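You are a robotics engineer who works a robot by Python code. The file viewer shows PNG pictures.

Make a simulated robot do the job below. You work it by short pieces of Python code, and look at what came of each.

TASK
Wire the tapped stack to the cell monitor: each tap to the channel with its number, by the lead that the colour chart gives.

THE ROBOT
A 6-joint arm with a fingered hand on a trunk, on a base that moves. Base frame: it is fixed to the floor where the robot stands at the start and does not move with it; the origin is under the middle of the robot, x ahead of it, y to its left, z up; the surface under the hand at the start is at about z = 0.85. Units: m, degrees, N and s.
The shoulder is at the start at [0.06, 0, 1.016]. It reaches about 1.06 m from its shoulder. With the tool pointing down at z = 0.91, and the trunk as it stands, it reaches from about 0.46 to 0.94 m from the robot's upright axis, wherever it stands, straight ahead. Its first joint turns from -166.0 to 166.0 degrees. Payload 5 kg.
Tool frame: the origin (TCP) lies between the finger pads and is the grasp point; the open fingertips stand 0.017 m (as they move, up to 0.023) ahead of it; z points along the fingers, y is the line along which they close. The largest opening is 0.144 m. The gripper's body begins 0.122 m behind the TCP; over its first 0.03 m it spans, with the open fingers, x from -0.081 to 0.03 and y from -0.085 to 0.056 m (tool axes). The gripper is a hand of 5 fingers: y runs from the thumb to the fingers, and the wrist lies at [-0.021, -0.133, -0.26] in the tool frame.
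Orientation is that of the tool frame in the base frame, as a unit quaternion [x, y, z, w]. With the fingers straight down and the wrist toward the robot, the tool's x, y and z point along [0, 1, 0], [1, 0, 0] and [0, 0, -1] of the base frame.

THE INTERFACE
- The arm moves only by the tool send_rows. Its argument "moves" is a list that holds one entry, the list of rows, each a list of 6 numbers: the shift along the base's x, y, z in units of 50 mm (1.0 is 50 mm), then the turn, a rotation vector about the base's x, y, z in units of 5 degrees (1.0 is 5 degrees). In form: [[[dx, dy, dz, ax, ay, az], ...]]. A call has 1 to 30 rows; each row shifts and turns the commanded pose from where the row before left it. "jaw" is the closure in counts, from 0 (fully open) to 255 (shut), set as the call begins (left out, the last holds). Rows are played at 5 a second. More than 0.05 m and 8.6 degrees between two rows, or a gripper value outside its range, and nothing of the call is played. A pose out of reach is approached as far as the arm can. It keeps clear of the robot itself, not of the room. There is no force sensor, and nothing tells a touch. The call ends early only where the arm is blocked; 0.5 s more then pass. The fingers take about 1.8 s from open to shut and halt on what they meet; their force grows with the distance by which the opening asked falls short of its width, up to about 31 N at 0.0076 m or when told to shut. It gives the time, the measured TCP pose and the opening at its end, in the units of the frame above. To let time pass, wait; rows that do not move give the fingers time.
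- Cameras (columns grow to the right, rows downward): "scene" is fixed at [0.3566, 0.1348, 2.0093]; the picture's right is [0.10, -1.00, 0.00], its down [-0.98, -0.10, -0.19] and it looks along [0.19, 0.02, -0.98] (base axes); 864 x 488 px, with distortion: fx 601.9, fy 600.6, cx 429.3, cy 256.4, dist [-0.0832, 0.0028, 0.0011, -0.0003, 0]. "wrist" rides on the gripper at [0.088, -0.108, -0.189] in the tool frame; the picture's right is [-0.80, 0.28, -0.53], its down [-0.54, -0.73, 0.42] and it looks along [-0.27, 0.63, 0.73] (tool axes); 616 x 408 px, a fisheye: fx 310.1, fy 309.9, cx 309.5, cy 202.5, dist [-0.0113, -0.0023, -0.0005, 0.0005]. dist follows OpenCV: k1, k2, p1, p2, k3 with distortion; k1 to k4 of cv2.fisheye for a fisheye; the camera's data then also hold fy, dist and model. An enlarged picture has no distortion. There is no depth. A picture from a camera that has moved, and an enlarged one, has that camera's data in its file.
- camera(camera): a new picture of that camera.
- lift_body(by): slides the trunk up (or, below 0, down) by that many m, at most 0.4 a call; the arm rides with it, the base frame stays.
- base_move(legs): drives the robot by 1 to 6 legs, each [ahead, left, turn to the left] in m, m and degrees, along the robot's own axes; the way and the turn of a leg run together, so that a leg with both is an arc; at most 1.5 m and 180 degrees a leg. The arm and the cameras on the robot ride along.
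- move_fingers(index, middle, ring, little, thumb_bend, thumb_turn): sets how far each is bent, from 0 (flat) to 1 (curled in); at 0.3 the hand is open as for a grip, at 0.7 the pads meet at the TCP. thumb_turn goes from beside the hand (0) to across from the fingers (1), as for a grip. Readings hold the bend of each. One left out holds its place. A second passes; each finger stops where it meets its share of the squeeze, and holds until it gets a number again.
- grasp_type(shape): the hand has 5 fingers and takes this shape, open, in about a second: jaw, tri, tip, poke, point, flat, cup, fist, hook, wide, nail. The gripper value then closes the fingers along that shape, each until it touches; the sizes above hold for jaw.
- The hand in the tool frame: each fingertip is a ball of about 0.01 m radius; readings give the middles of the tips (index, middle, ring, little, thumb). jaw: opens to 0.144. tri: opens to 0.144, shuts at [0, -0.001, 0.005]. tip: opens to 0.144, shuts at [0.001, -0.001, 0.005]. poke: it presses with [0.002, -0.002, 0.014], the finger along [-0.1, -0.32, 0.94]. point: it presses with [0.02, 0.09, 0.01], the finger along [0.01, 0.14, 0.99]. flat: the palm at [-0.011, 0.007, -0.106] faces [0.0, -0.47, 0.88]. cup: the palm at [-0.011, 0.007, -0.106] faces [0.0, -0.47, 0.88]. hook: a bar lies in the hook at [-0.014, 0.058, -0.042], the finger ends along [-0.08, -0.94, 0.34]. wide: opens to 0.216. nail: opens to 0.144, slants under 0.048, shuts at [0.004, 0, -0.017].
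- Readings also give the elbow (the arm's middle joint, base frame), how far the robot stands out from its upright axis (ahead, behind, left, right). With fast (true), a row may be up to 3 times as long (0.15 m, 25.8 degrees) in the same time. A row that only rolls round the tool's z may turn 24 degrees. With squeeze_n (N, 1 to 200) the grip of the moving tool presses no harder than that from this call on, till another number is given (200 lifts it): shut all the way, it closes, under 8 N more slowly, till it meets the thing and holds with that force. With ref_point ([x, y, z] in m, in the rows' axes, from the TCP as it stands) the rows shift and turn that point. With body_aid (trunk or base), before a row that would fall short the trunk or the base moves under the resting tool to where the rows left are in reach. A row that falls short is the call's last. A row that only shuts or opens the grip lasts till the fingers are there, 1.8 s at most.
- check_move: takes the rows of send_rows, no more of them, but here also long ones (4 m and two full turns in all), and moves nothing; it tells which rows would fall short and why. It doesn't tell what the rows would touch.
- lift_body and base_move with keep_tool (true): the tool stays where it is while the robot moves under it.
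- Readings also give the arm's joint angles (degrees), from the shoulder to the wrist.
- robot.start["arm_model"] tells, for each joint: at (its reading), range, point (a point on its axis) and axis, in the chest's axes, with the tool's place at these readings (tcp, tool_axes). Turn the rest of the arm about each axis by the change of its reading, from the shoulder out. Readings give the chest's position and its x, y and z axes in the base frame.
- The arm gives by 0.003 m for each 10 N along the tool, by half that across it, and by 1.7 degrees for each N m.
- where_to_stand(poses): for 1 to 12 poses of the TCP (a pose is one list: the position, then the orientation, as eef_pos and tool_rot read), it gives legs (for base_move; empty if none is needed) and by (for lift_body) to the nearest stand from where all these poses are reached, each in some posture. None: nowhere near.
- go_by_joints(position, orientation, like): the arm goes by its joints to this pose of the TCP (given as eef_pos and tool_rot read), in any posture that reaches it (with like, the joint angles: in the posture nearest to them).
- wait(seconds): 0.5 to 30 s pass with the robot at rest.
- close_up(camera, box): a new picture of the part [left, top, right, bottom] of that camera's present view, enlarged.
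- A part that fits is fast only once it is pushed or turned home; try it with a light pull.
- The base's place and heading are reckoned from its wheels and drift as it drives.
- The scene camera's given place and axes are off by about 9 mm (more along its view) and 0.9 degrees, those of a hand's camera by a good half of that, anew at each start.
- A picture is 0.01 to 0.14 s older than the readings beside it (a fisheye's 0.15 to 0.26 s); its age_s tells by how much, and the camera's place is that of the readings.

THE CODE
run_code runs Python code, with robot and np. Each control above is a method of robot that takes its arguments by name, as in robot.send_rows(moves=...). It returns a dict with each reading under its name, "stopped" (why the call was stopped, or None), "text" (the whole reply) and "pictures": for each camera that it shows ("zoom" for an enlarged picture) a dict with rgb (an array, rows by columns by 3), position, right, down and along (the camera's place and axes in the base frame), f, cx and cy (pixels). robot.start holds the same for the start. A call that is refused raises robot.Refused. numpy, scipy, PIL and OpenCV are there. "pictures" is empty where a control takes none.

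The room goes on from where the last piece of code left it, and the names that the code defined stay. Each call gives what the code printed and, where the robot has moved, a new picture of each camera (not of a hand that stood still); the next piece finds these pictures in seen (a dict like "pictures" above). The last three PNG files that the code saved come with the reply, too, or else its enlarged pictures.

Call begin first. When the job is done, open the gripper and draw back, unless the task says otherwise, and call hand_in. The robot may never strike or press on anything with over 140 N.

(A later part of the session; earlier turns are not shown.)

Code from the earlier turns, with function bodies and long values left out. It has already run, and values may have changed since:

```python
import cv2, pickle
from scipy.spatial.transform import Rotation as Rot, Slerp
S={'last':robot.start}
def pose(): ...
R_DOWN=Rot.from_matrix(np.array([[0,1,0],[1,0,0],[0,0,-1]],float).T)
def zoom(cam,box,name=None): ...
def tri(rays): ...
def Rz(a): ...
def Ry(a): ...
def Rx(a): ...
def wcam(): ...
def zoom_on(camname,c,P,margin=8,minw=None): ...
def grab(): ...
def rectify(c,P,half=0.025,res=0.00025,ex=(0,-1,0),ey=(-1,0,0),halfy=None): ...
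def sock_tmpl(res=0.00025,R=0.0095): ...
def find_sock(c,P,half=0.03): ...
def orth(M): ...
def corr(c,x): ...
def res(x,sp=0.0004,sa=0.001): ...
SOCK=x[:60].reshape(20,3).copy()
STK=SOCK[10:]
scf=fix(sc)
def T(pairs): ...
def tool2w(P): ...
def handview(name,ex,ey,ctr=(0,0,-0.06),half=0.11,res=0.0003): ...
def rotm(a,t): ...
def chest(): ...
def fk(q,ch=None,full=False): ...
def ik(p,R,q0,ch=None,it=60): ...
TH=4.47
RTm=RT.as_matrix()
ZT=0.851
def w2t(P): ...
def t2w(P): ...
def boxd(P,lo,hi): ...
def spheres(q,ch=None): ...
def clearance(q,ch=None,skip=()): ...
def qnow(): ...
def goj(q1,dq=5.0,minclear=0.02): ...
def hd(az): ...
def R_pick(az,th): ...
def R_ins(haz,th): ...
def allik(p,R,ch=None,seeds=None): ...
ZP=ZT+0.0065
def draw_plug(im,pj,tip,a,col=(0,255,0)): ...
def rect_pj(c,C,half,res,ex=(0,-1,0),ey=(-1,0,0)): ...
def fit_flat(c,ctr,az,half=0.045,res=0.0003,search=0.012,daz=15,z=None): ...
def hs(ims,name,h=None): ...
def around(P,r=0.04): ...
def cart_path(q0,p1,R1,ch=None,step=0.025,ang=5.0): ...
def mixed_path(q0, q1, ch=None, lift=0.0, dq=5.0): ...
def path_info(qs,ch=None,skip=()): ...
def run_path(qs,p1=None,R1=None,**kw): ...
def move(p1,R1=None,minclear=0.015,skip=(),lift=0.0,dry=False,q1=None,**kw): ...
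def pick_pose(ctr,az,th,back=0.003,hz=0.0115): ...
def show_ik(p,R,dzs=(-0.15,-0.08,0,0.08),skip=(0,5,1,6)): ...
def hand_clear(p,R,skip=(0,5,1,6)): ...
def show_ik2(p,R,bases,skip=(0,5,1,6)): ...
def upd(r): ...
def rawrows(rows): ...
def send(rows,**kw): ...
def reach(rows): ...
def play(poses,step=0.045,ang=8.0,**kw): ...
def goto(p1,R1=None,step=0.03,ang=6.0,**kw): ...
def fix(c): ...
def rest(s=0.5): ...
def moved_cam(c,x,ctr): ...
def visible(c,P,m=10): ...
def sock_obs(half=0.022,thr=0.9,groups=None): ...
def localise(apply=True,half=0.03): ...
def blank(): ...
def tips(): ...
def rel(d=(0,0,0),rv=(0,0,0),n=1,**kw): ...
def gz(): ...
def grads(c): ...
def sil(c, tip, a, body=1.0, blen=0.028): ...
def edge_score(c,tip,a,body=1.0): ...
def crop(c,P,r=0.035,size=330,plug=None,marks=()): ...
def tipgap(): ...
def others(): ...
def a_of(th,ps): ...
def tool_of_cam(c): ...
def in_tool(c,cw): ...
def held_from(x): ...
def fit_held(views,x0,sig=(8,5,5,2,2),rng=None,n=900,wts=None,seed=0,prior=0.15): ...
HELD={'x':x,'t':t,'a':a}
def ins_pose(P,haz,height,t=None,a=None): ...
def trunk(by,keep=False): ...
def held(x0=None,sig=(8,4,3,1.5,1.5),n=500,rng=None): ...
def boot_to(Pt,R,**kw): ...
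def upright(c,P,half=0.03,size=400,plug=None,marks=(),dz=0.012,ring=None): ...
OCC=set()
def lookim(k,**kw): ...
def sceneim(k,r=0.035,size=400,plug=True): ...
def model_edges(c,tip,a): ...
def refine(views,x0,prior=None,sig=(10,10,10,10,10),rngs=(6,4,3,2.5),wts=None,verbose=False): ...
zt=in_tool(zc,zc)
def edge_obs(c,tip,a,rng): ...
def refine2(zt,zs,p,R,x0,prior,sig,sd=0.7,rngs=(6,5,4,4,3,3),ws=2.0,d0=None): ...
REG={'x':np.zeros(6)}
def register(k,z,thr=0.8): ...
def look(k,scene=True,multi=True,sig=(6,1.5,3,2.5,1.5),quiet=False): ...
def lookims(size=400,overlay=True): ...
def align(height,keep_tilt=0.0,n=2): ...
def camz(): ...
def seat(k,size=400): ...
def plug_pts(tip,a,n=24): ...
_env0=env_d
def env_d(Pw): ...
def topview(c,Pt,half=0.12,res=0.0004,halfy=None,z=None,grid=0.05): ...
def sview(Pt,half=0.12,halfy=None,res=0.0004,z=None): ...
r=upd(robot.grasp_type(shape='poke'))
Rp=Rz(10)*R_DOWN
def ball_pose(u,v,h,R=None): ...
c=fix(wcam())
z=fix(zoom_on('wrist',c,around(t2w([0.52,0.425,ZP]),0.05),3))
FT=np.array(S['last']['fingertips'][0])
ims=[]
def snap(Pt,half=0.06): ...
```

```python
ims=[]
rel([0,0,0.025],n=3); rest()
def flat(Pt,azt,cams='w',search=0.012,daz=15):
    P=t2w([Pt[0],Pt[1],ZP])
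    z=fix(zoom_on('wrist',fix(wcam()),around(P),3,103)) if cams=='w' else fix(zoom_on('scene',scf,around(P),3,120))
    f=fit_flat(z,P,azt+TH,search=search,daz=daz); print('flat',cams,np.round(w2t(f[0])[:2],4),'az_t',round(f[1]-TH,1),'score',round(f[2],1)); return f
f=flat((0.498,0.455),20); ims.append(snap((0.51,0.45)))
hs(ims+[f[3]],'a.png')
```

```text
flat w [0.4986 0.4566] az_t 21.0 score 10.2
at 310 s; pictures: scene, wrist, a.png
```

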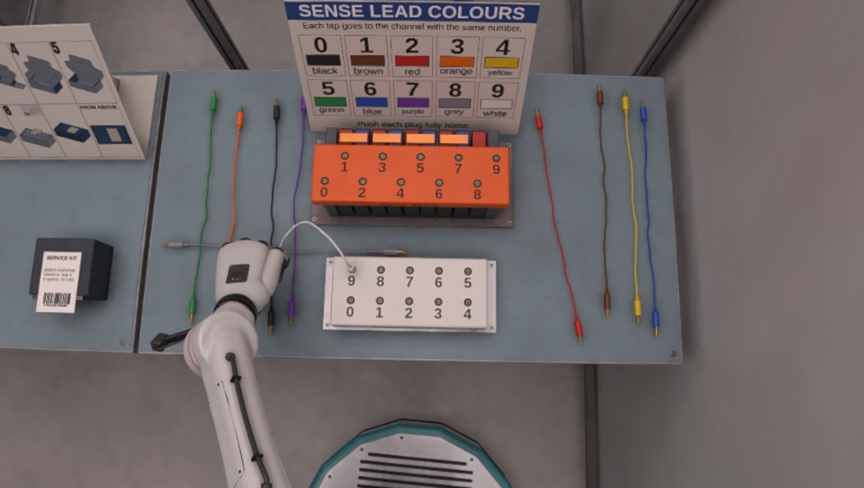

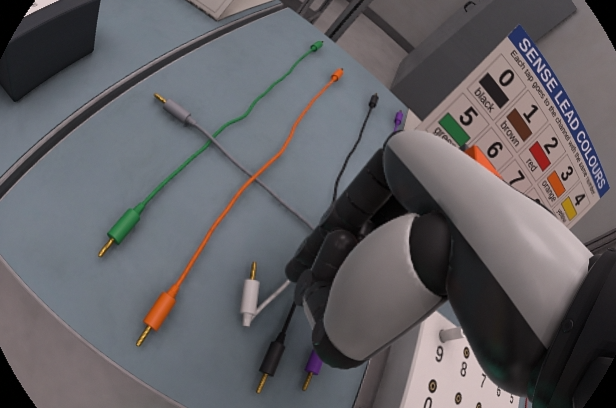

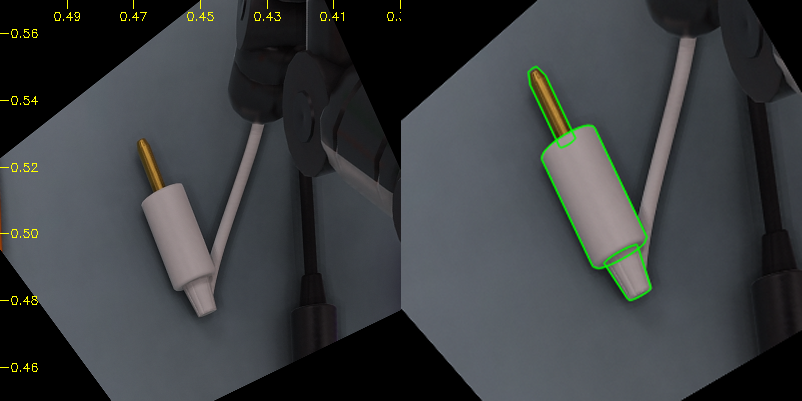

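```python
bt=np.array([0.4762,0.448])
def arc(az,r=0.045): return bt+r*hd(az)[:2]
goto(*ball_pose(*arc(4),0.035)); goto(*ball_pose(*arc(4),0.0125),step=0.008); rest(); ims=[snap((0.5,0.46))]
play([ball_pose(*arc(a_),0.012) for a_ in range(9,56,5)]); rest(); ims.append(snap((0.5,0.46)))
hs(ims,'a.png')
```

```text
at 315 s; pictures: scene, wrist, a.png
```

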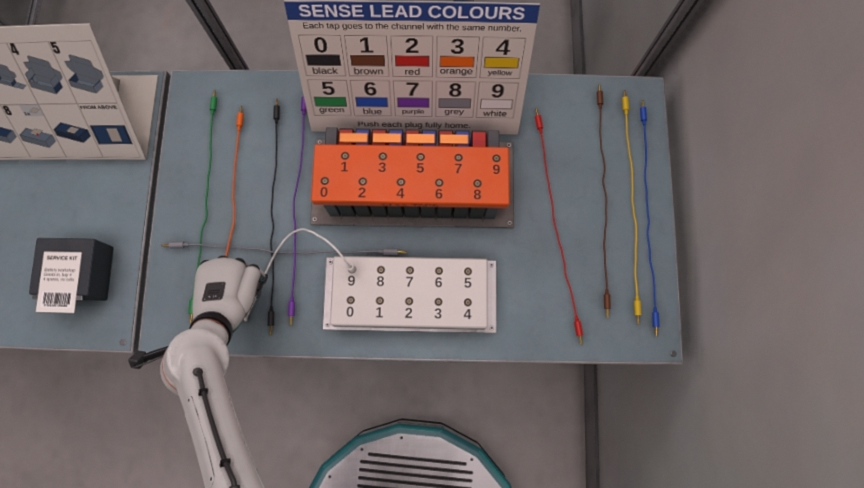

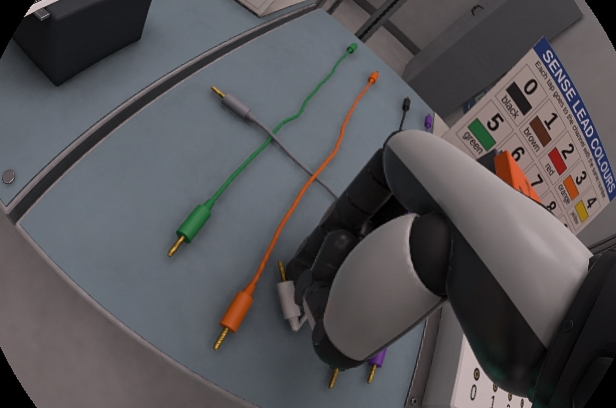

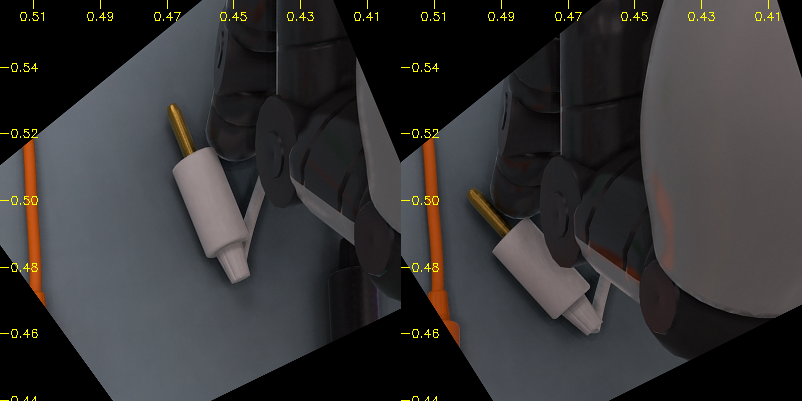

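```python
rel([0.002,0,0.025],n=3)
goto(*ball_pose(0.450,0.477,0.037)); goto(*ball_pose(0.450,0.477,0.0125),step=0.008); rest()
play([ball_pose(0.450+0.0032*k,0.477-0.0027*k,0.0122) for k in range(1,9)]); rest()
rel([-0.003,0,0.004]); rel([0,0,0.04],n=3); rel([0,-0.03,0.0],n=2); rest()
hs([snap((0.49,0.46))],'a.png')
```

```text
at 324 s; pictures: scene, wrist, a.png
```

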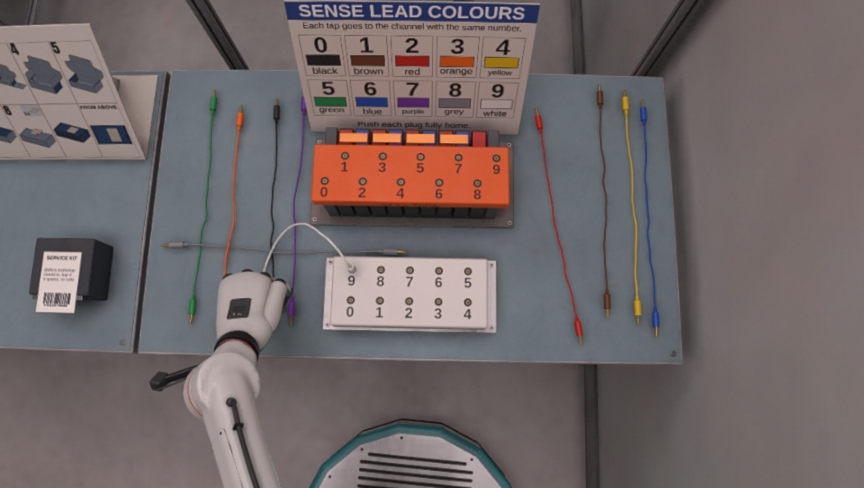

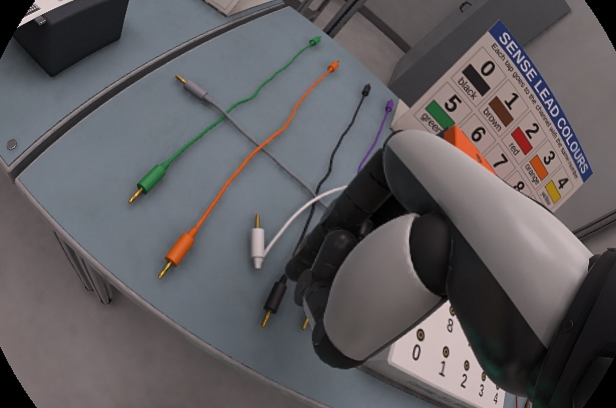

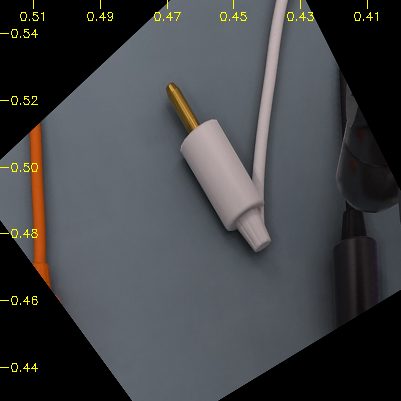

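```python
f=flat((0.497,0.454),30)
rel([0,0,0.05],n=2); upd(robot.grasp_type(shape='nail')); rel(jaw=222); rest(); print(tipgap(),tips())
def pick(ctr,az,th,back=0.003,F=10,hover=0.025,jaw=None,refit=True,pre=0.004,lift=0.012,dy=0.0,zt=0.0,approach=0.10,close=True):
    """ctr world, az world"""
    if jaw: rel(jaw=jaw)
    p1,R1=pick_pose(ctr,az,th,back,hz=0.0095+zt); ims=[]
    if approach: move(p1+[0,0,approach],R1)
    move(p1+[0,0,hover],R1,minclear=0.003); rest()
    if refit:
        z=fix(zoom_on('wrist',fix(wcam()),around(np.r_[ctr[:2],ZP+zt]),3,103)); f=fit_flat(z,ctr,az,search=0.005,daz=6,z=ZP+zt)
        print('refit shift mm',np.round((f[0]-np.r_[ctr[:2],ZP+zt])*1000,1),'daz',round(f[1]-az,1),'score',round(f[2],1)); ims.append(f[3])
        if f[2]>6: ctr,az=f[0],f[1]
    p1,R1=pick_pose(ctr,az,th,back,hz=0.0095+zt); p1=p1+R1.apply([0,dy,0]); S['pick']=(p1,R1,ctr,az,th,back)
    pc,Rc,_=camz(); pc=(pc+pose()[0])/2
    rv=(R1*Rot.from_matrix(Rc).inv()).as_rotvec(degrees=True)
    rel(p1+[0,0,0.012]-pc,rv,n=3); rel([0,0,-0.012-pre],n=4); rest()
    print('down',np.round((pose()[0]-p1)*1000,1),tips()); ims.append(gz()['rgb'])
    if close: ims+=grip(F,lift)
    return ims
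def grip(F=10,lift=0.012):
    p1,R1,ctr,az,th,back=S['pick']
    rel(jaw=255,squeeze_n=F); rest(0.8); g0=tipgap()
    rel([0,0,lift+0.004],n=4); rest()
    ym=(tips()[0][1]+tips()[1][1])/2*1000
    HELD['x']=np.array([th,0,32+back*1000,4.3,ym-1.0]); HELD['t'],HELD['a']=held_from(HELD['x'])
    print('grip gap',g0,tipgap(),'z',np.round((pose()[0]-p1)*1000,1))
    return [gz()['rgb']]
ims=pick(f[0],f[1],90,back=-0.007,dy=-0.002,close=False,approach=0.07)
hs(ims,'a.png',400)
```

```text
flat w [0.4971 0.4532] az_t 30.5 score 10.7
41.5 (array([ 0.0048,  0.0199, -0.0156]), array([ 0.0025, -0.0214, -0.0184]))
refit shift mm [1.5 1.1 0. ] daz -0.5 score 8.1
down [ 1.2 -0.8  1.1] (array([ 0.0044,  0.0191, -0.0154]), array([ 0.0025, -0.0214, -0.0184]))
at 337 s; pictures: scene, wrist, a.png
```

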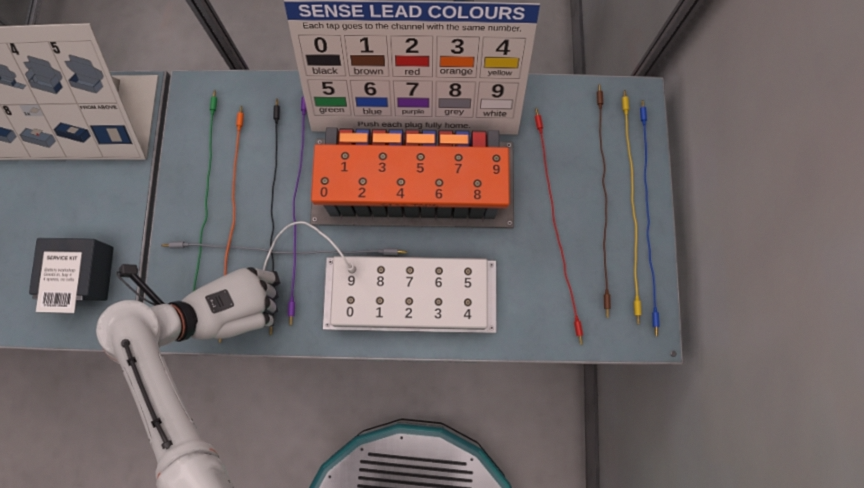

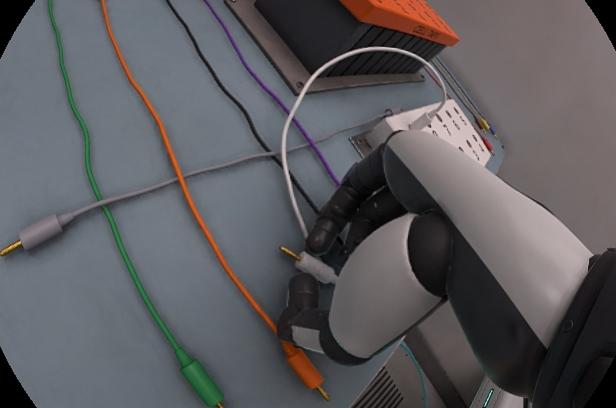

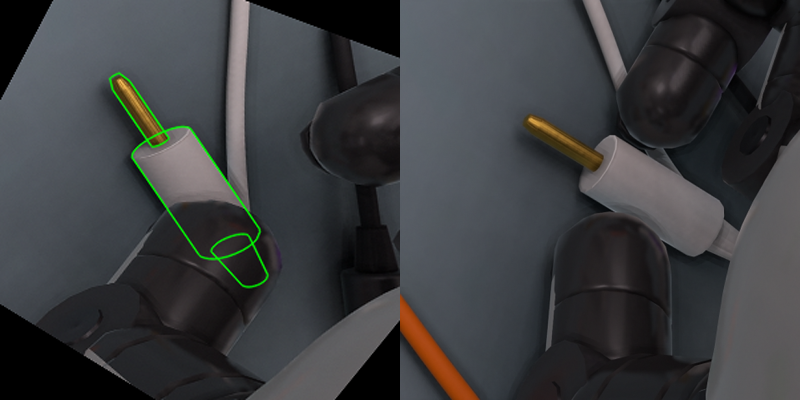

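```python
ims=grip(10,0.015); ims.append(zoom('wrist',[200,120,420,340])['rgb'])
hs(ims,'a.png',400)
```

```text
grip gap 28.5 27.0 z [ 0.5 -0.6 13.5]
at 341 s; pictures: scene, wrist, a.png
```

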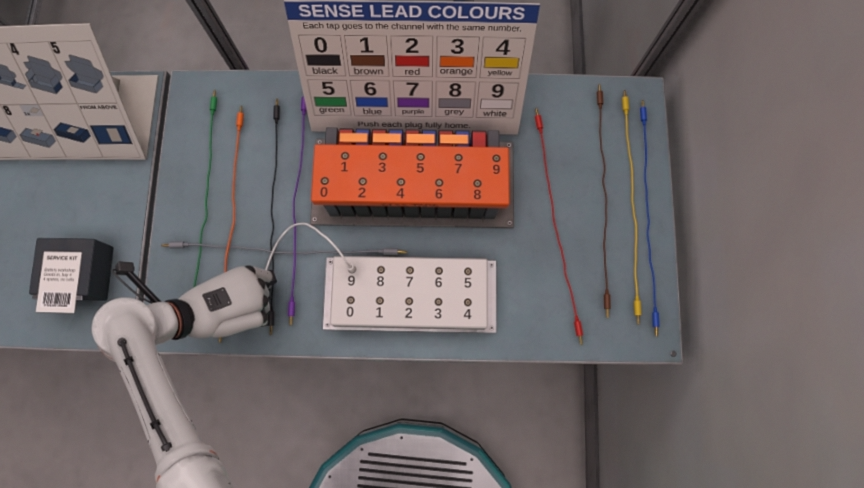

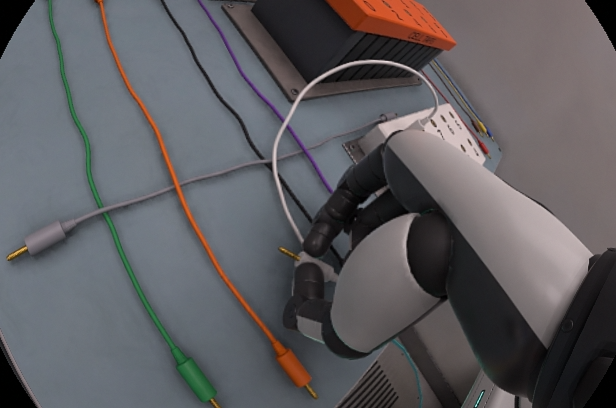

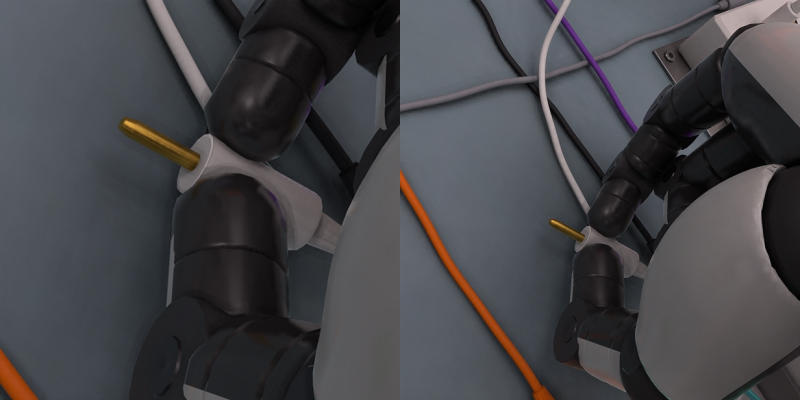

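```python
def place(Pt,azt,th,back,via_h=0.05,jaw=215,hz=0.0105):
    p1,R1=pick_pose(t2w([Pt[0],Pt[1],0]),azt+TH,th,back,hz=hz)
    p,R=pose(); move([p[0],p[1],p1[2]+via_h],R,minclear=0.0)
    move(p1+[0,0,via_h],R1); goto(p1+[0,0,0.01],R1,step=0.012); goto(p1,R1,step=0.004); rest()
    rel(jaw=jaw); rest(); rel([0,0,0.03],n=3); rest()
place((0.548,0.597),90,90,-0.007)
f=flat((0.548,0.597),90)
hs([f[3]],'a.png',300)
```

```text
flat w [0.5487 0.5963] az_t 92.5 score 7.5
at 351 s; pictures: scene, wrist, a.png
```

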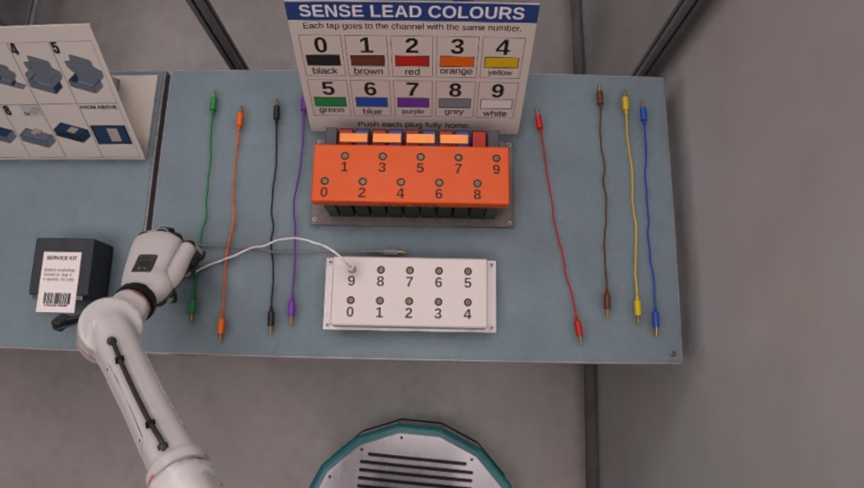

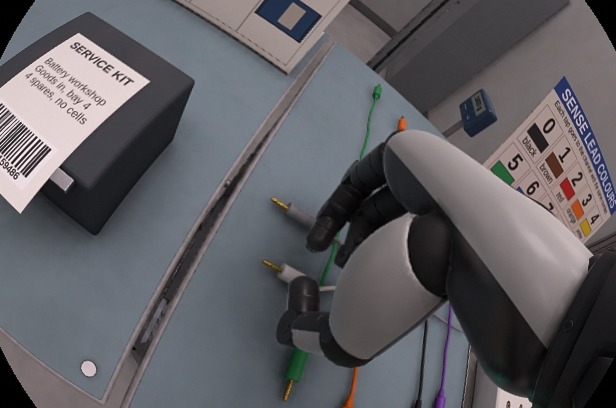

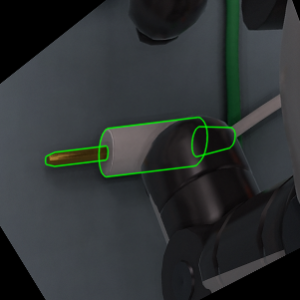

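```python
print(S['last']['chest position'])
tN,aN=held_from([62,0,35,6,-3])
B=[(-0.1,0.15,0),(-0.1,0.15,0.15),(-0.02,0.1,0),(-0.02,0.1,0.15),(0.0,0.0,0.1)]
for h in (215,235,250):
    print('s9',h); show_ik2(*ins_pose(STK[9],h,-0.018,tN,aN),B)
print('pick'); show_ik2(*pick_pose(f[0],f[1],59),B+[(-0.02,0.1,-0.15),(-0.1,0.15,-0.15)])
```

```text
[-0.0973  0.1516  0.9946]
s9 215
   (-0.1, 0.15, 0) []
   (-0.1, 0.15, 0.15) [([25, 80, 24, 28, 115, 143], (0.0177, 'stack', 2))]
   (-0.02, 0.1, 0) [([24, 44, 68, 31, 110, 139], (0.0177, 'stack', 2))]
   (-0.02, 0.1, 0.15) [([24, 55, 70, 35, 102, 130], (0.0177, 'stack', 2))]
   (0.0, 0.0, 0.1) [([16, 42, 85, 44, 93, 134], (0.0177, 'stack', 2))]
s9 235
   (-0.1, 0.15, 0) []
   (-0.1, 0.15, 0.15) []
   (-0.02, 0.1, 0) [([23, 67, 26, 0, 152, 119], (0.0177, 'stack', 2))]
   (-0.02, 0.1, 0.15) [([23, 75, 33, 7, 137, 117], (0.0177, 'stack', 2))]
   (0.0, 0.0, 0.1) [([16, 57, 60, 19, 121, 124], (0.0177, 'stack', 2))]
s9 250
   (-0.1, 0.15, 0) []
   (-0.1, 0.15, 0.15) []
   (-0.02, 0.1, 0) []
   (-0.02, 0.1, 0.15) []
   (0.0, 0.0, 0.1) [([14, 75, 26, -10, 158, 104], (0.0177, 'stack', 2))]
pick
   (-0.1, 0.15, 0) [([-37, 29, 103, 73, 4, -32], (0.0066, 'table', 14)), ([-37, 29, 103, 76, 4, -36], (0.0065, 'table', 14))]
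   (-0.1, 0.15, 0.15) [([-37, 46, 102, 164, 17, -130], (0.0066, 'table', 14))]
   (-0.02, 0.1, 0) [([-47, 26, 109, -105, 5, 151], (0.0066, 'table', 14))]
   (-0.02, 0.1, 0.15) []
   (0.0, 0.0, 0.1) [([-55, 44, 94, -118, 13, 167], (0.0066, 'table', 14))]
   (-0.02, 0.1, -0.15) [([-47, 14, 102, -19, 21, 56], (0.0065, 'table', 14))]
   (-0.1, 0.15, -0.15) [([-37, 18, 97, 4, 22, 28], (0.0066, 'table', 14))]
at 351 s; pictures: none, as the robot has not moved
```

```python
def base_to(x,y,keep=False):
    c=S['last']['chest position']; hdg=np.degrees(np.arctan2(S['last']['chest axes'][0][1],S['last']['chest axes'][0][0]))
    d=Rz(-hdg).apply([x-c[0],y-c[1],0])
    r=upd(robot.base_move(legs=[[float(d[0]),float(d[1]),float(-hdg)]],keep_tool=keep))
    if r['stopped']: print('STOPPED',r['stopped'])
    print('base',np.round(r['chest position'],3))
def trunk_to(dz,keep=True):
    by=1.016+dz-S['last']['chest position'][2]
    if abs(by)>0.01: trunk(by,keep)
rel([0,0,0.05],n=2)
move([0.48,0.3,1.12],Rz(20)*R_DOWN)
base_to(-0.005,0.05,True); trunk_to(-0.15); rest(); localise(); print(qnow())
PC,AZ=f[0],f[1]
show_ik2(*pick_pose(PC,AZ,59),[(-0.005,0.05,-0.15)])
for h in (215,225): show_ik2(*ins_pose(STK[9],h,-0.018,tN,aN),[(-0.005,0.05,d) for d in(-0.15,0,0.1)])
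blank()
```

```text
base [-0.007  0.051  0.996]
localise n 8 shift mm [ 0.1 -1.  -0. ] deg [-0.01  0.01 -0.08] rms 0.11
[-30.9 -10.    0.   82.6 -31.5  84.5 -13. ]
   (-0.005, 0.05, -0.15) [([-52, 18, 96, -28, 24, 67], (0.0065, 'table', 14))]
   (-0.005, 0.05, -0.15) [([20, 33, 64, 30, 113, 152], (0.0178, 'stack', 2))]
   (-0.005, 0.05, 0) [([20, 38, 77, 35, 103, 140], (0.0177, 'stack', 2))]
   (-0.005, 0.05, 0.1) [([20, 45, 80, 39, 98, 133], (0.0178, 'stack', 2))]
   (-0.005, 0.05, -0.15) [([20, 43, 48, 19, 131, 143], (0.0177, 'stack', 2))]
   (-0.005, 0.05, 0) [([20, 46, 64, 24, 118, 133], (0.0177, 'stack', 2))]
   (-0.005, 0.05, 0.1) [([20, 52, 67, 27, 112, 128], (0.0177, 'stack', 2))]
at 362 s; pictures: scene, wrist, z.png
```

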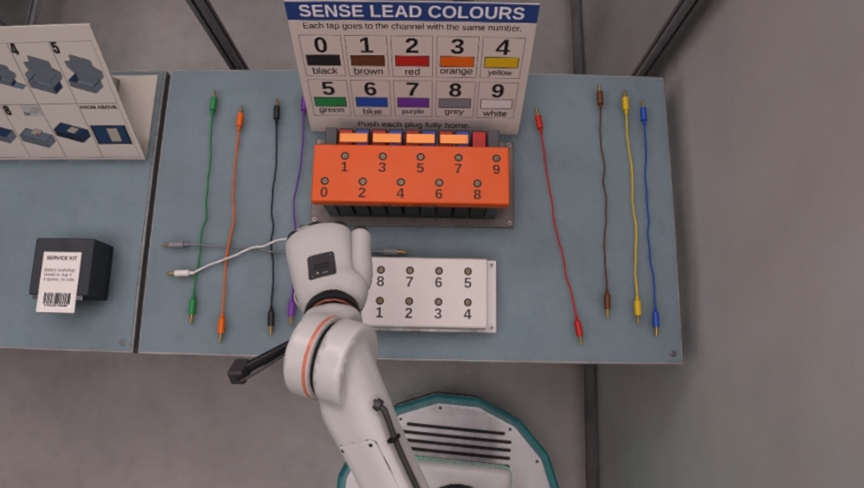

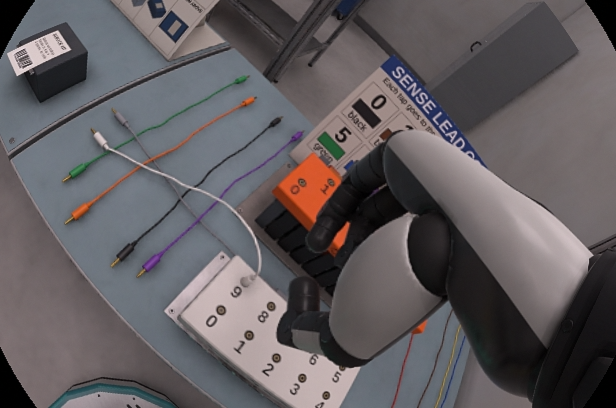

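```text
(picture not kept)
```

```python
f=flat((0.5487,0.5963),92,'s')
ims=pick(f[0],f[1],59,back=0.004,F=8,jaw=218)
look(None); ims+=lookims()
hs([ims[0],ims[1]]+ims[3:],'a.png',360)
```

```text
flat s [0.5499 0.5976] az_t 92.5 score 9.6
refit shift mm [-3.5 -3.   0. ] daz 0.0 score 9.0
down [-1.4  1.7  1.1] (array([ 0.0041,  0.0206, -0.0159]), array([ 0.0033, -0.0218, -0.018 ]))
grip gap 28.3 28.4 z [ 0.2 -0.5 12.2]
look [] reg [0. 0. 0.] d [-0.2  0.9  0.4] held [56.4 -7.  35.4  7.4 -0.5] [68. 18.] gap 28.4 | err [0. 0. 0.] far,left [0. 0.] tilt [-13.6  55.6]
at 375 s; pictures: scene, wrist, a.png
```

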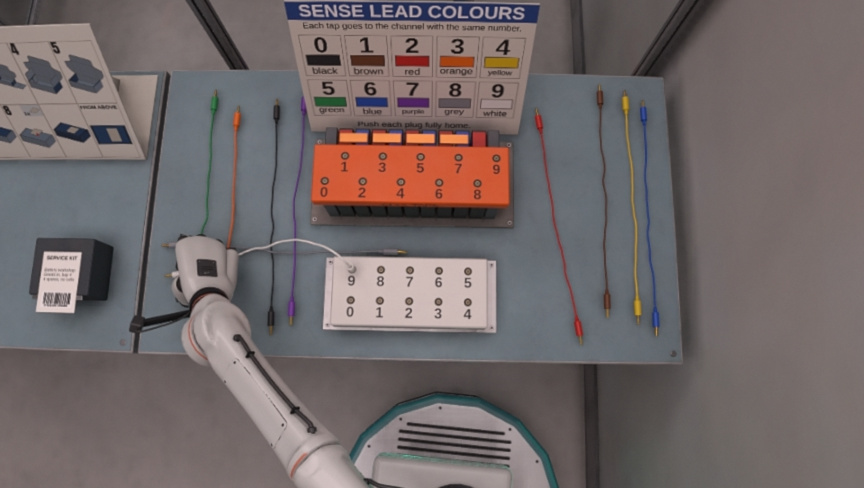

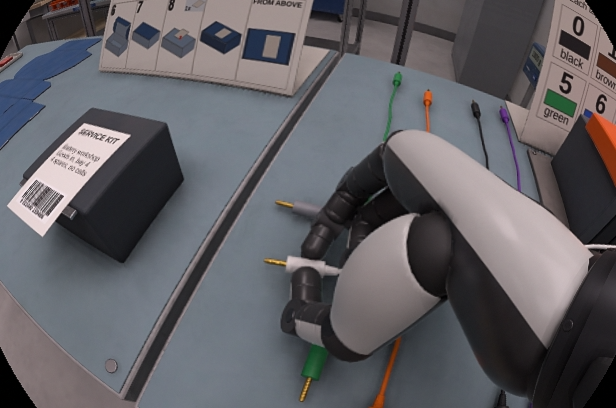

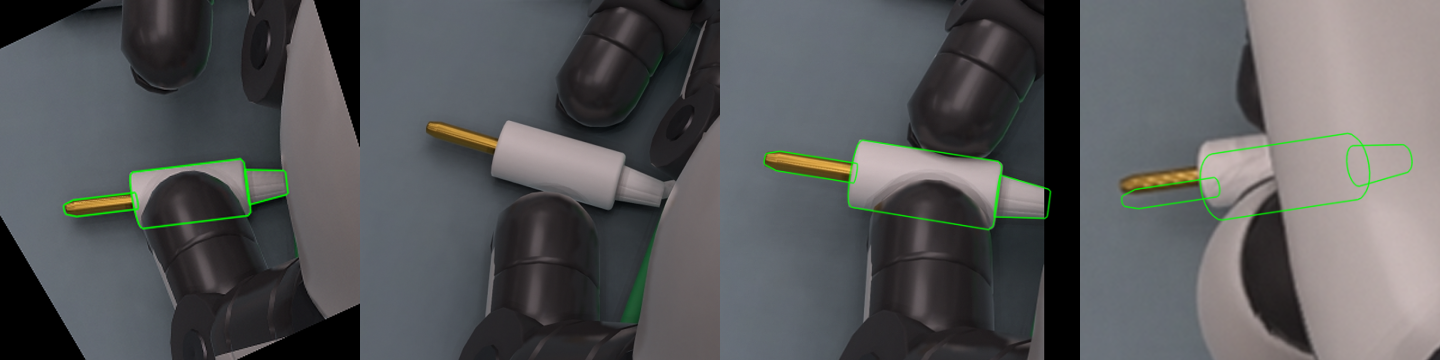

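```python
import re
WB=[240,212,343,315]
def camz():
    z=fix(zoom('wrist',WB)); p,R=tool_of_cam(z); return p,R,z
def look(k,scene=True,multi=True,sig=(6,3,3,2.5,1.5),quiet=False):
    z=fix(zoom('wrist',WB))
    if k is not None: zc,js,xr=register(k,z)
    else: zc,js,xr=z,[],np.zeros(6)
    zt=in_tool(z,z); p,R=tool_of_cam(zc)
    zs=fix(zoom_on('scene',scf,around(p+R@(HELD['t']-0.027*HELD['a']),0.02),3,120)) if scene else None
    x0=HELD['x'].copy(); prior=x0.copy(); prior[1]*=0.7
    starts=[x0]
    if multi:
        xc=np.array(fit_held([zt],prior,sig=sig,n=250)[0])
        starts=[x0,xc]+[xc+[dt,-0.55*dt,0,o,0.53*o] for o,dt in (((-2,0),(2,0),(1.5,6),(-1.5,-6)) if scene else ())]
    rs=[refine2(zt,zs,p,R,s,prior,sig,sd=0.5 if len(js)>1 else 1.2) for s in starts]
    x,sc_,tot=max(rs,key=lambda r:r[2]); t,a=held_from(x[:5]); HELD.update(x=x[:5],t=t,a=a)
    tip=p+x[5:]/1000+R@t; a=R@a; P=SOCK[k] if k is not None else tip; e=tip-P
    v=P-zc['position']; v[2]=0; v/=np.linalg.norm(v); l=np.cross([0,0,1],v)
    zc=dict(zc); zc['position']=zc['position']+x[5:]/1000
    if not quiet: print('look',js,'reg',np.round(xr[:3]*1000,1),'d',np.round(x[5:],1),'held',np.round(x[:5],1),np.round(sc_),'gap',tipgap(),'| err',np.round(e*1000,1),'far,left',np.round([e@v*1000,e@l*1000],1),'tilt',np.round(np.degrees(a[:2]),1))
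    S['look']=dict(zc=zc,zs=zs,tip=tip,a=a,e=e,v=v,l=l,p=p,R=R,k=k,alts=[(np.round(r[0][:5],1),round(r[2])) for r in rs])
    return e,a
HELD['x']=np.array([59,-4,35.4,4.5,-2.0]); look(None,scene=False)
HAZ=222; K=19; REG['x']=np.zeros(6)
p,R=pose(); move(p+[0.01,-0.05,0.12],R)
move([0.58,0.3,1.16],Rz(10)*R_DOWN)
p1,R1=ins_pose(SOCK[K],HAZ,0.06); print(move(p1+[-0.05,0.05,0],R1,dry=True))
move(p1+[-0.05,0.05,0],R1); rest(); look(None,scene=False)
p1,R1=ins_pose(SOCK[K],HAZ,0.02); move(p1,R1); rest(); look(K); print(qnow())
hs(lookims(),'a.png')
```

```text
look [] reg [0. 0. 0.] d [0. 0. 0.] held [56.6 -7.1 35.2  7.2 -0.7] [70.] gap 28.4 | err [0. 0. 0.] far,left [0. 0.] tilt [-13.7  55.6]
{'n': 35, 'clear': (0.08, 'stack', 1), 'margin': 13.9, 'q6': 96.5, 'end': [17, 32, 54, 21, 131, 158]}
look [] reg [0. 0. 0.] d [0. 0. 0.] held [60.  -3.9 34.9  8.  -1. ] [65.] gap 26.8 | err [0. 0. 0.] far,left [0. 0.] tilt [-4.6  0.2]
look [12, 13, 14, 15, 16, 17, 18, 19] reg [ 1.   0.8 -0.7] d [-0.3 -0.3 -0.1] held [58.9 -2.6 34.6  5.7 -2.3] [48. 14.] gap 26.4 | err [-0.9  1.2 19.5] far,left [0.8 1.3] tilt [-0.3  2. ]
[ 20.4  44.    0.   41.1  20.4 133.7 152.3]
at 391 s; pictures: scene, wrist, a.png
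```

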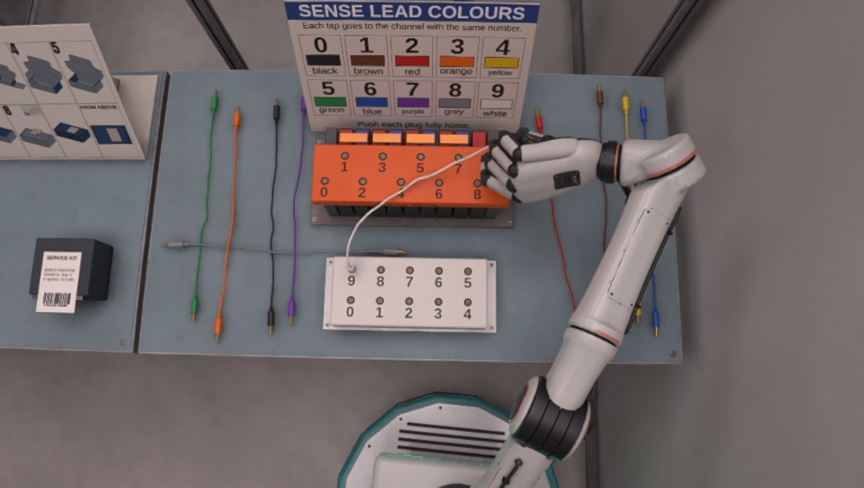

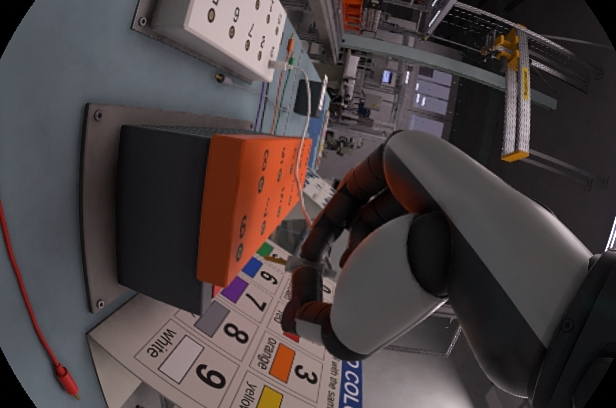

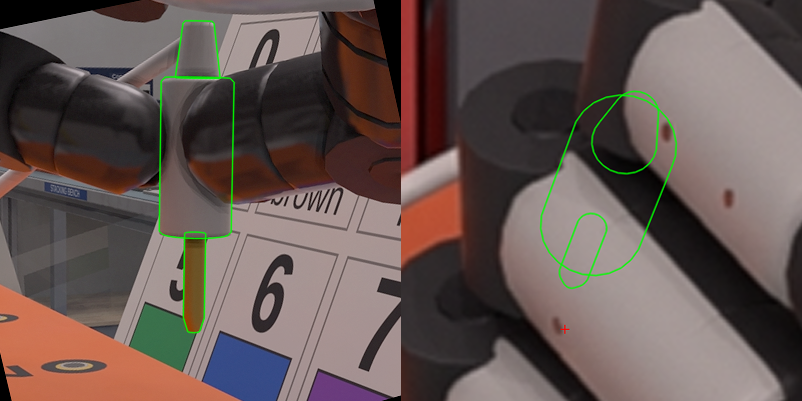

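```python
GT=[(zt,np.array([75.3,0.3,32.8,9.3,-2.9]))]
def peek_pose(ang,up=0.0):
    p,R=pose(); c=p+R.apply(HELD['t']-0.033*HELD['a']); Q=Rot.from_rotvec(R.apply([0,1,0])*ang,degrees=True)
    return c+Q.apply(p-c)+[0,0,up],Q*R
def scene_dir():
    p,R=pose(); d=R.inv().apply(scf['position']-p); d/=np.linalg.norm(d); a=HELD['a']; y=np.array([0,1.,0]); h=np.cross(y,a)
    return np.round(np.degrees([np.arcsin(d@h),np.arcsin(d@y)]),1)
print(scene_dir())
trunk_to(0.0); rest()
P0,R0=pose()
p2,R2=peek_pose(-27,0.01); print(R2.apply(HELD['a']),move(p2,R2,dry=True))
move(p2,R2); rest(); print(scene_dir())
look(K); print(S['look']['alts']); S['look']['k']=None
hs(lookims(),'a.png')
```

```text
[12.8 21.9]
[ 0.3376  0.3302 -0.8815] {'n': 6, 'clear': (0.0445, 'stack', 5), 'margin': 35.8, 'q6': 120.2, 'end': [23, 45, 75, 39, 126, 110]}
[-12.   21.8]
look [] reg [ 0.6  0.5 -0.4] d [ 0.3  0.6 -0. ] held [61.  -3.6 35.   8.3 -1. ] [57. 47.] gap 26.4 | err [11.6 12.  32.3] far,left [15.4 -6.6] tilt [18.6 16.9]
[(array([61. , -3.6, 35. ,  8.3, -1. ]), 150), (array([57.6, -1.8, 34.9,  5.9, -2.3]), 121), (array([57.4, -1.7, 34.7,  5.2, -2.7]), 96), (array([61. , -3.6, 35. ,  8.3, -1. ]), 150), (array([61. , -3.6, 35. ,  8.3, -1. ]), 150), (array([59.1, -2.6, 34.7,  6.3, -2.1]), 92)]
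at 397 s; pictures: scene, wrist, a.png
```

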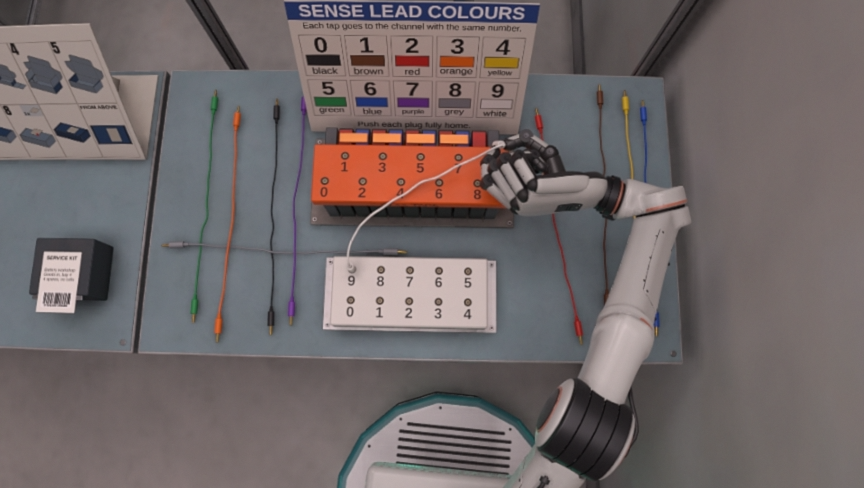

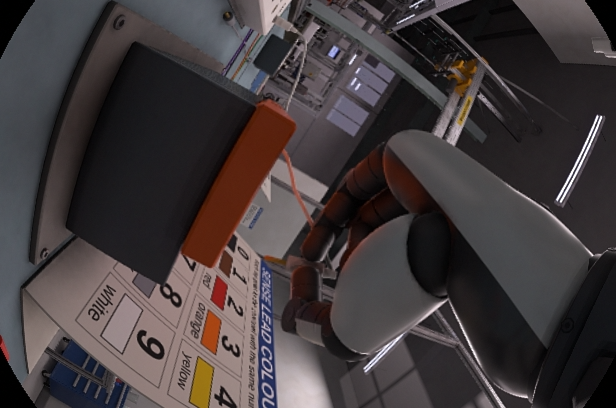

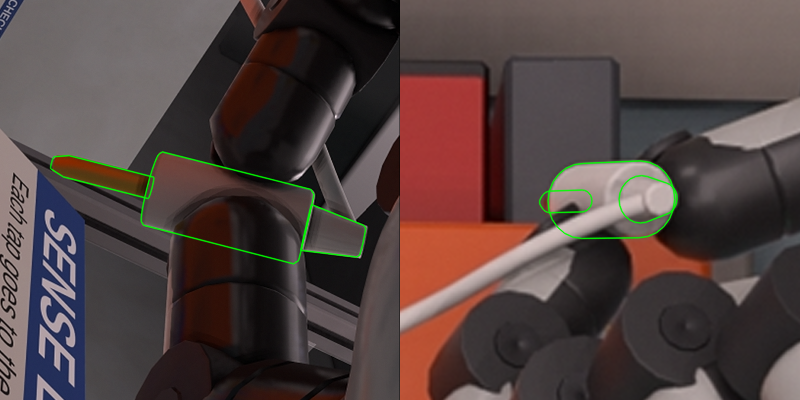

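```python
GT.append((in_tool(S['look']['zc'],S['look']['zc']),HELD['x'].copy()))
def track(k,**kw): return look(k,scene=False,multi=False,sig=(1.0,1.0,1.0,0.3,0.5),**kw)
p1,R1=ins_pose(SOCK[K],HAZ,0.02); move(p1,R1); rest(); track(K)
align(0.004); track(K)
hs(lookims(),'a.png')
```

```text
look [12, 13, 14, 15, 16, 17, 18, 19] reg [1.2 0.6 0.5] d [0. 0. 0.] held [60.2 -3.  35.1  8.4 -1. ] [53.] gap 26.4 | err [ 0.4  2.1 20.1] far,left [2.1 0.4] tilt [0.4 1.2]
look [15, 16, 17, 18, 19] reg [ 1.5 -0.   1. ] d [0. 0. 0.] held [59.9 -2.8 35.2  8.5 -0.9] [56.] gap 26.4 | err [0.5 0.9 3.5] far,left [ 1.  -0.1] tilt [0.1 0. ]
at 400 s; pictures: scene, wrist, a.png
```

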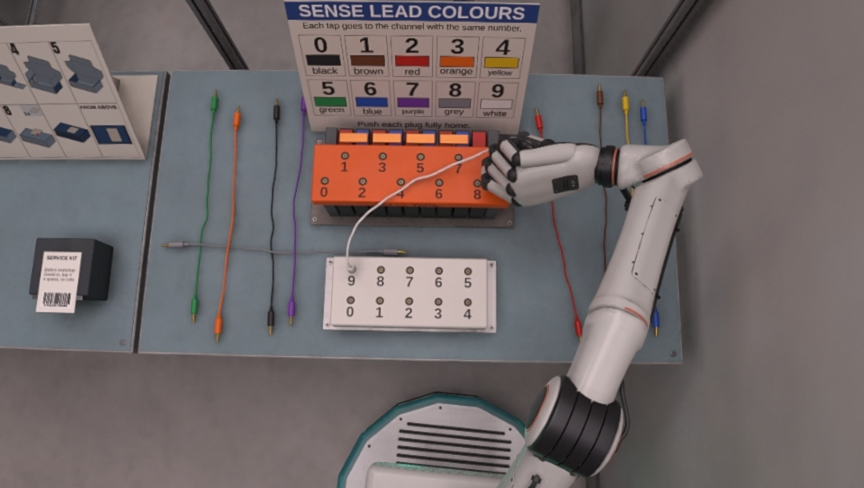

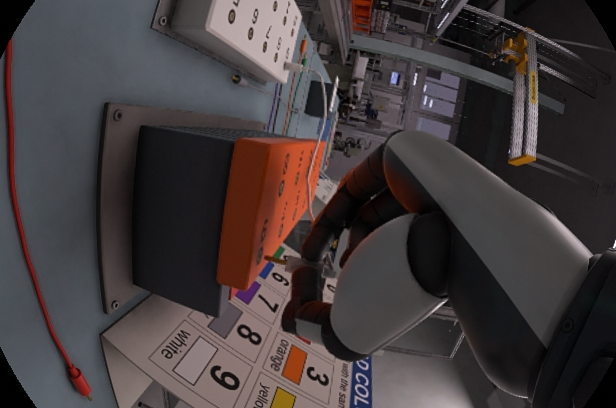

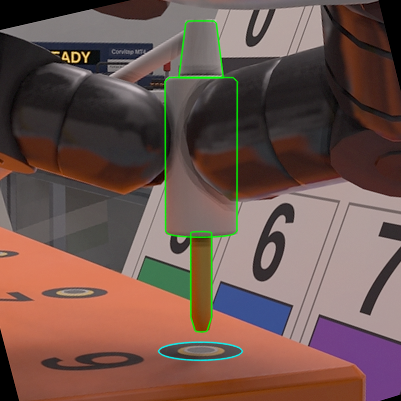

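```python
def enter(k,depth=0.005,corr=0.7):
    e=S['look']['e']; rel([-corr*e[0],-corr*e[1],-(e[2]-0.002)]); rel([0,0,-0.002-depth],n=3); rest()
    e,a=look(k,scene=False,multi=False,sig=(1.5,1.5,2,0.3,0.7)); return e
def home(k,F=18,extra=0.006):
    e=S['look']['e']; d=-0.018-e[2]
    rel([0,0,(d+0.006)],n=3); rel(squeeze_n=F); rel([0,0,-0.006-extra],n=5); rest()
    e,a=look(k,scene=False,multi=False,sig=(2,2,3,0.3,0.7)); return e
ims=[]
e=enter(K); ims+=lookims()
if e[2]<-0.0035:
    e=home(K); ims+=lookims(overlay=False)
hs(ims,'a.png')
```

```text
look [16, 17, 18, 19] reg [ 1.6  0.3 -0.5] d [0. 0. 0.] held [59.6 -2.3 35.4  8.5 -1. ] [26.] gap 27.0 | err [-0.7 -1.1 -3.6] far,left [-1.2  0.3] tilt [-0.   0.6]
look [] reg [ 1.   0.2 -0.3] d [0. 0. 0.] held [59.4 -2.  35.3  8.5 -0.9] [10.] gap 18.5 | err [ -0.9   0.6 -24.4] far,left [0.2 1.1] tilt [-0.1  0.9]
at 407 s; pictures: scene, wrist, a.png
```

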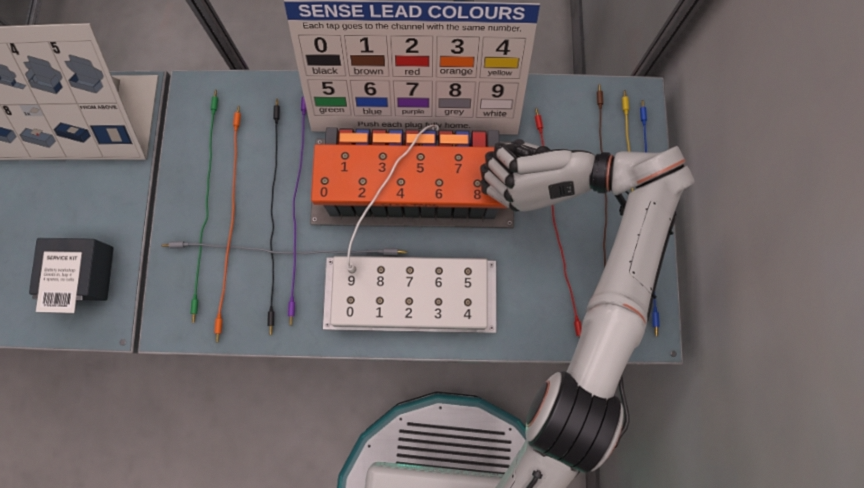

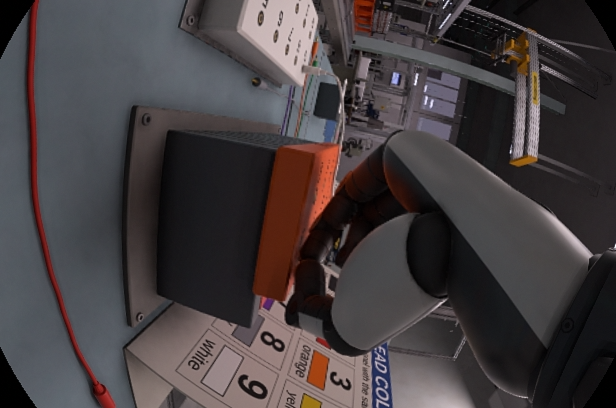

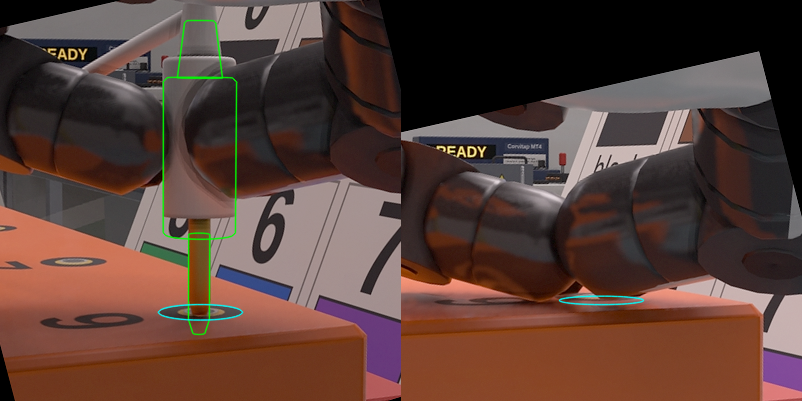

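```python
old=cv2.resize(ims[0][230:360,120:280],None,fx=3.5,fy=3.5,interpolation=cv2.INTER_CUBIC)
rel([0,0,0.01],jaw=218,squeeze_n=8,n=2); rel(hd(HAZ)*0.03+[0,0,0.06],n=4); rest()
move([0.62,0.1,1.16],Rz(-25)*R_DOWN); rest()
z=zoom('scene',[390,100,490,165]); c=fix(wcam()); zw=zoom_on('wrist',c,around([0.8,0.17,0.97],0.05),3)
hs([old,z['rgb'],zw['rgb']],'a.png',450)
```

```text
at 421 s; pictures: scene, wrist, a.png
```

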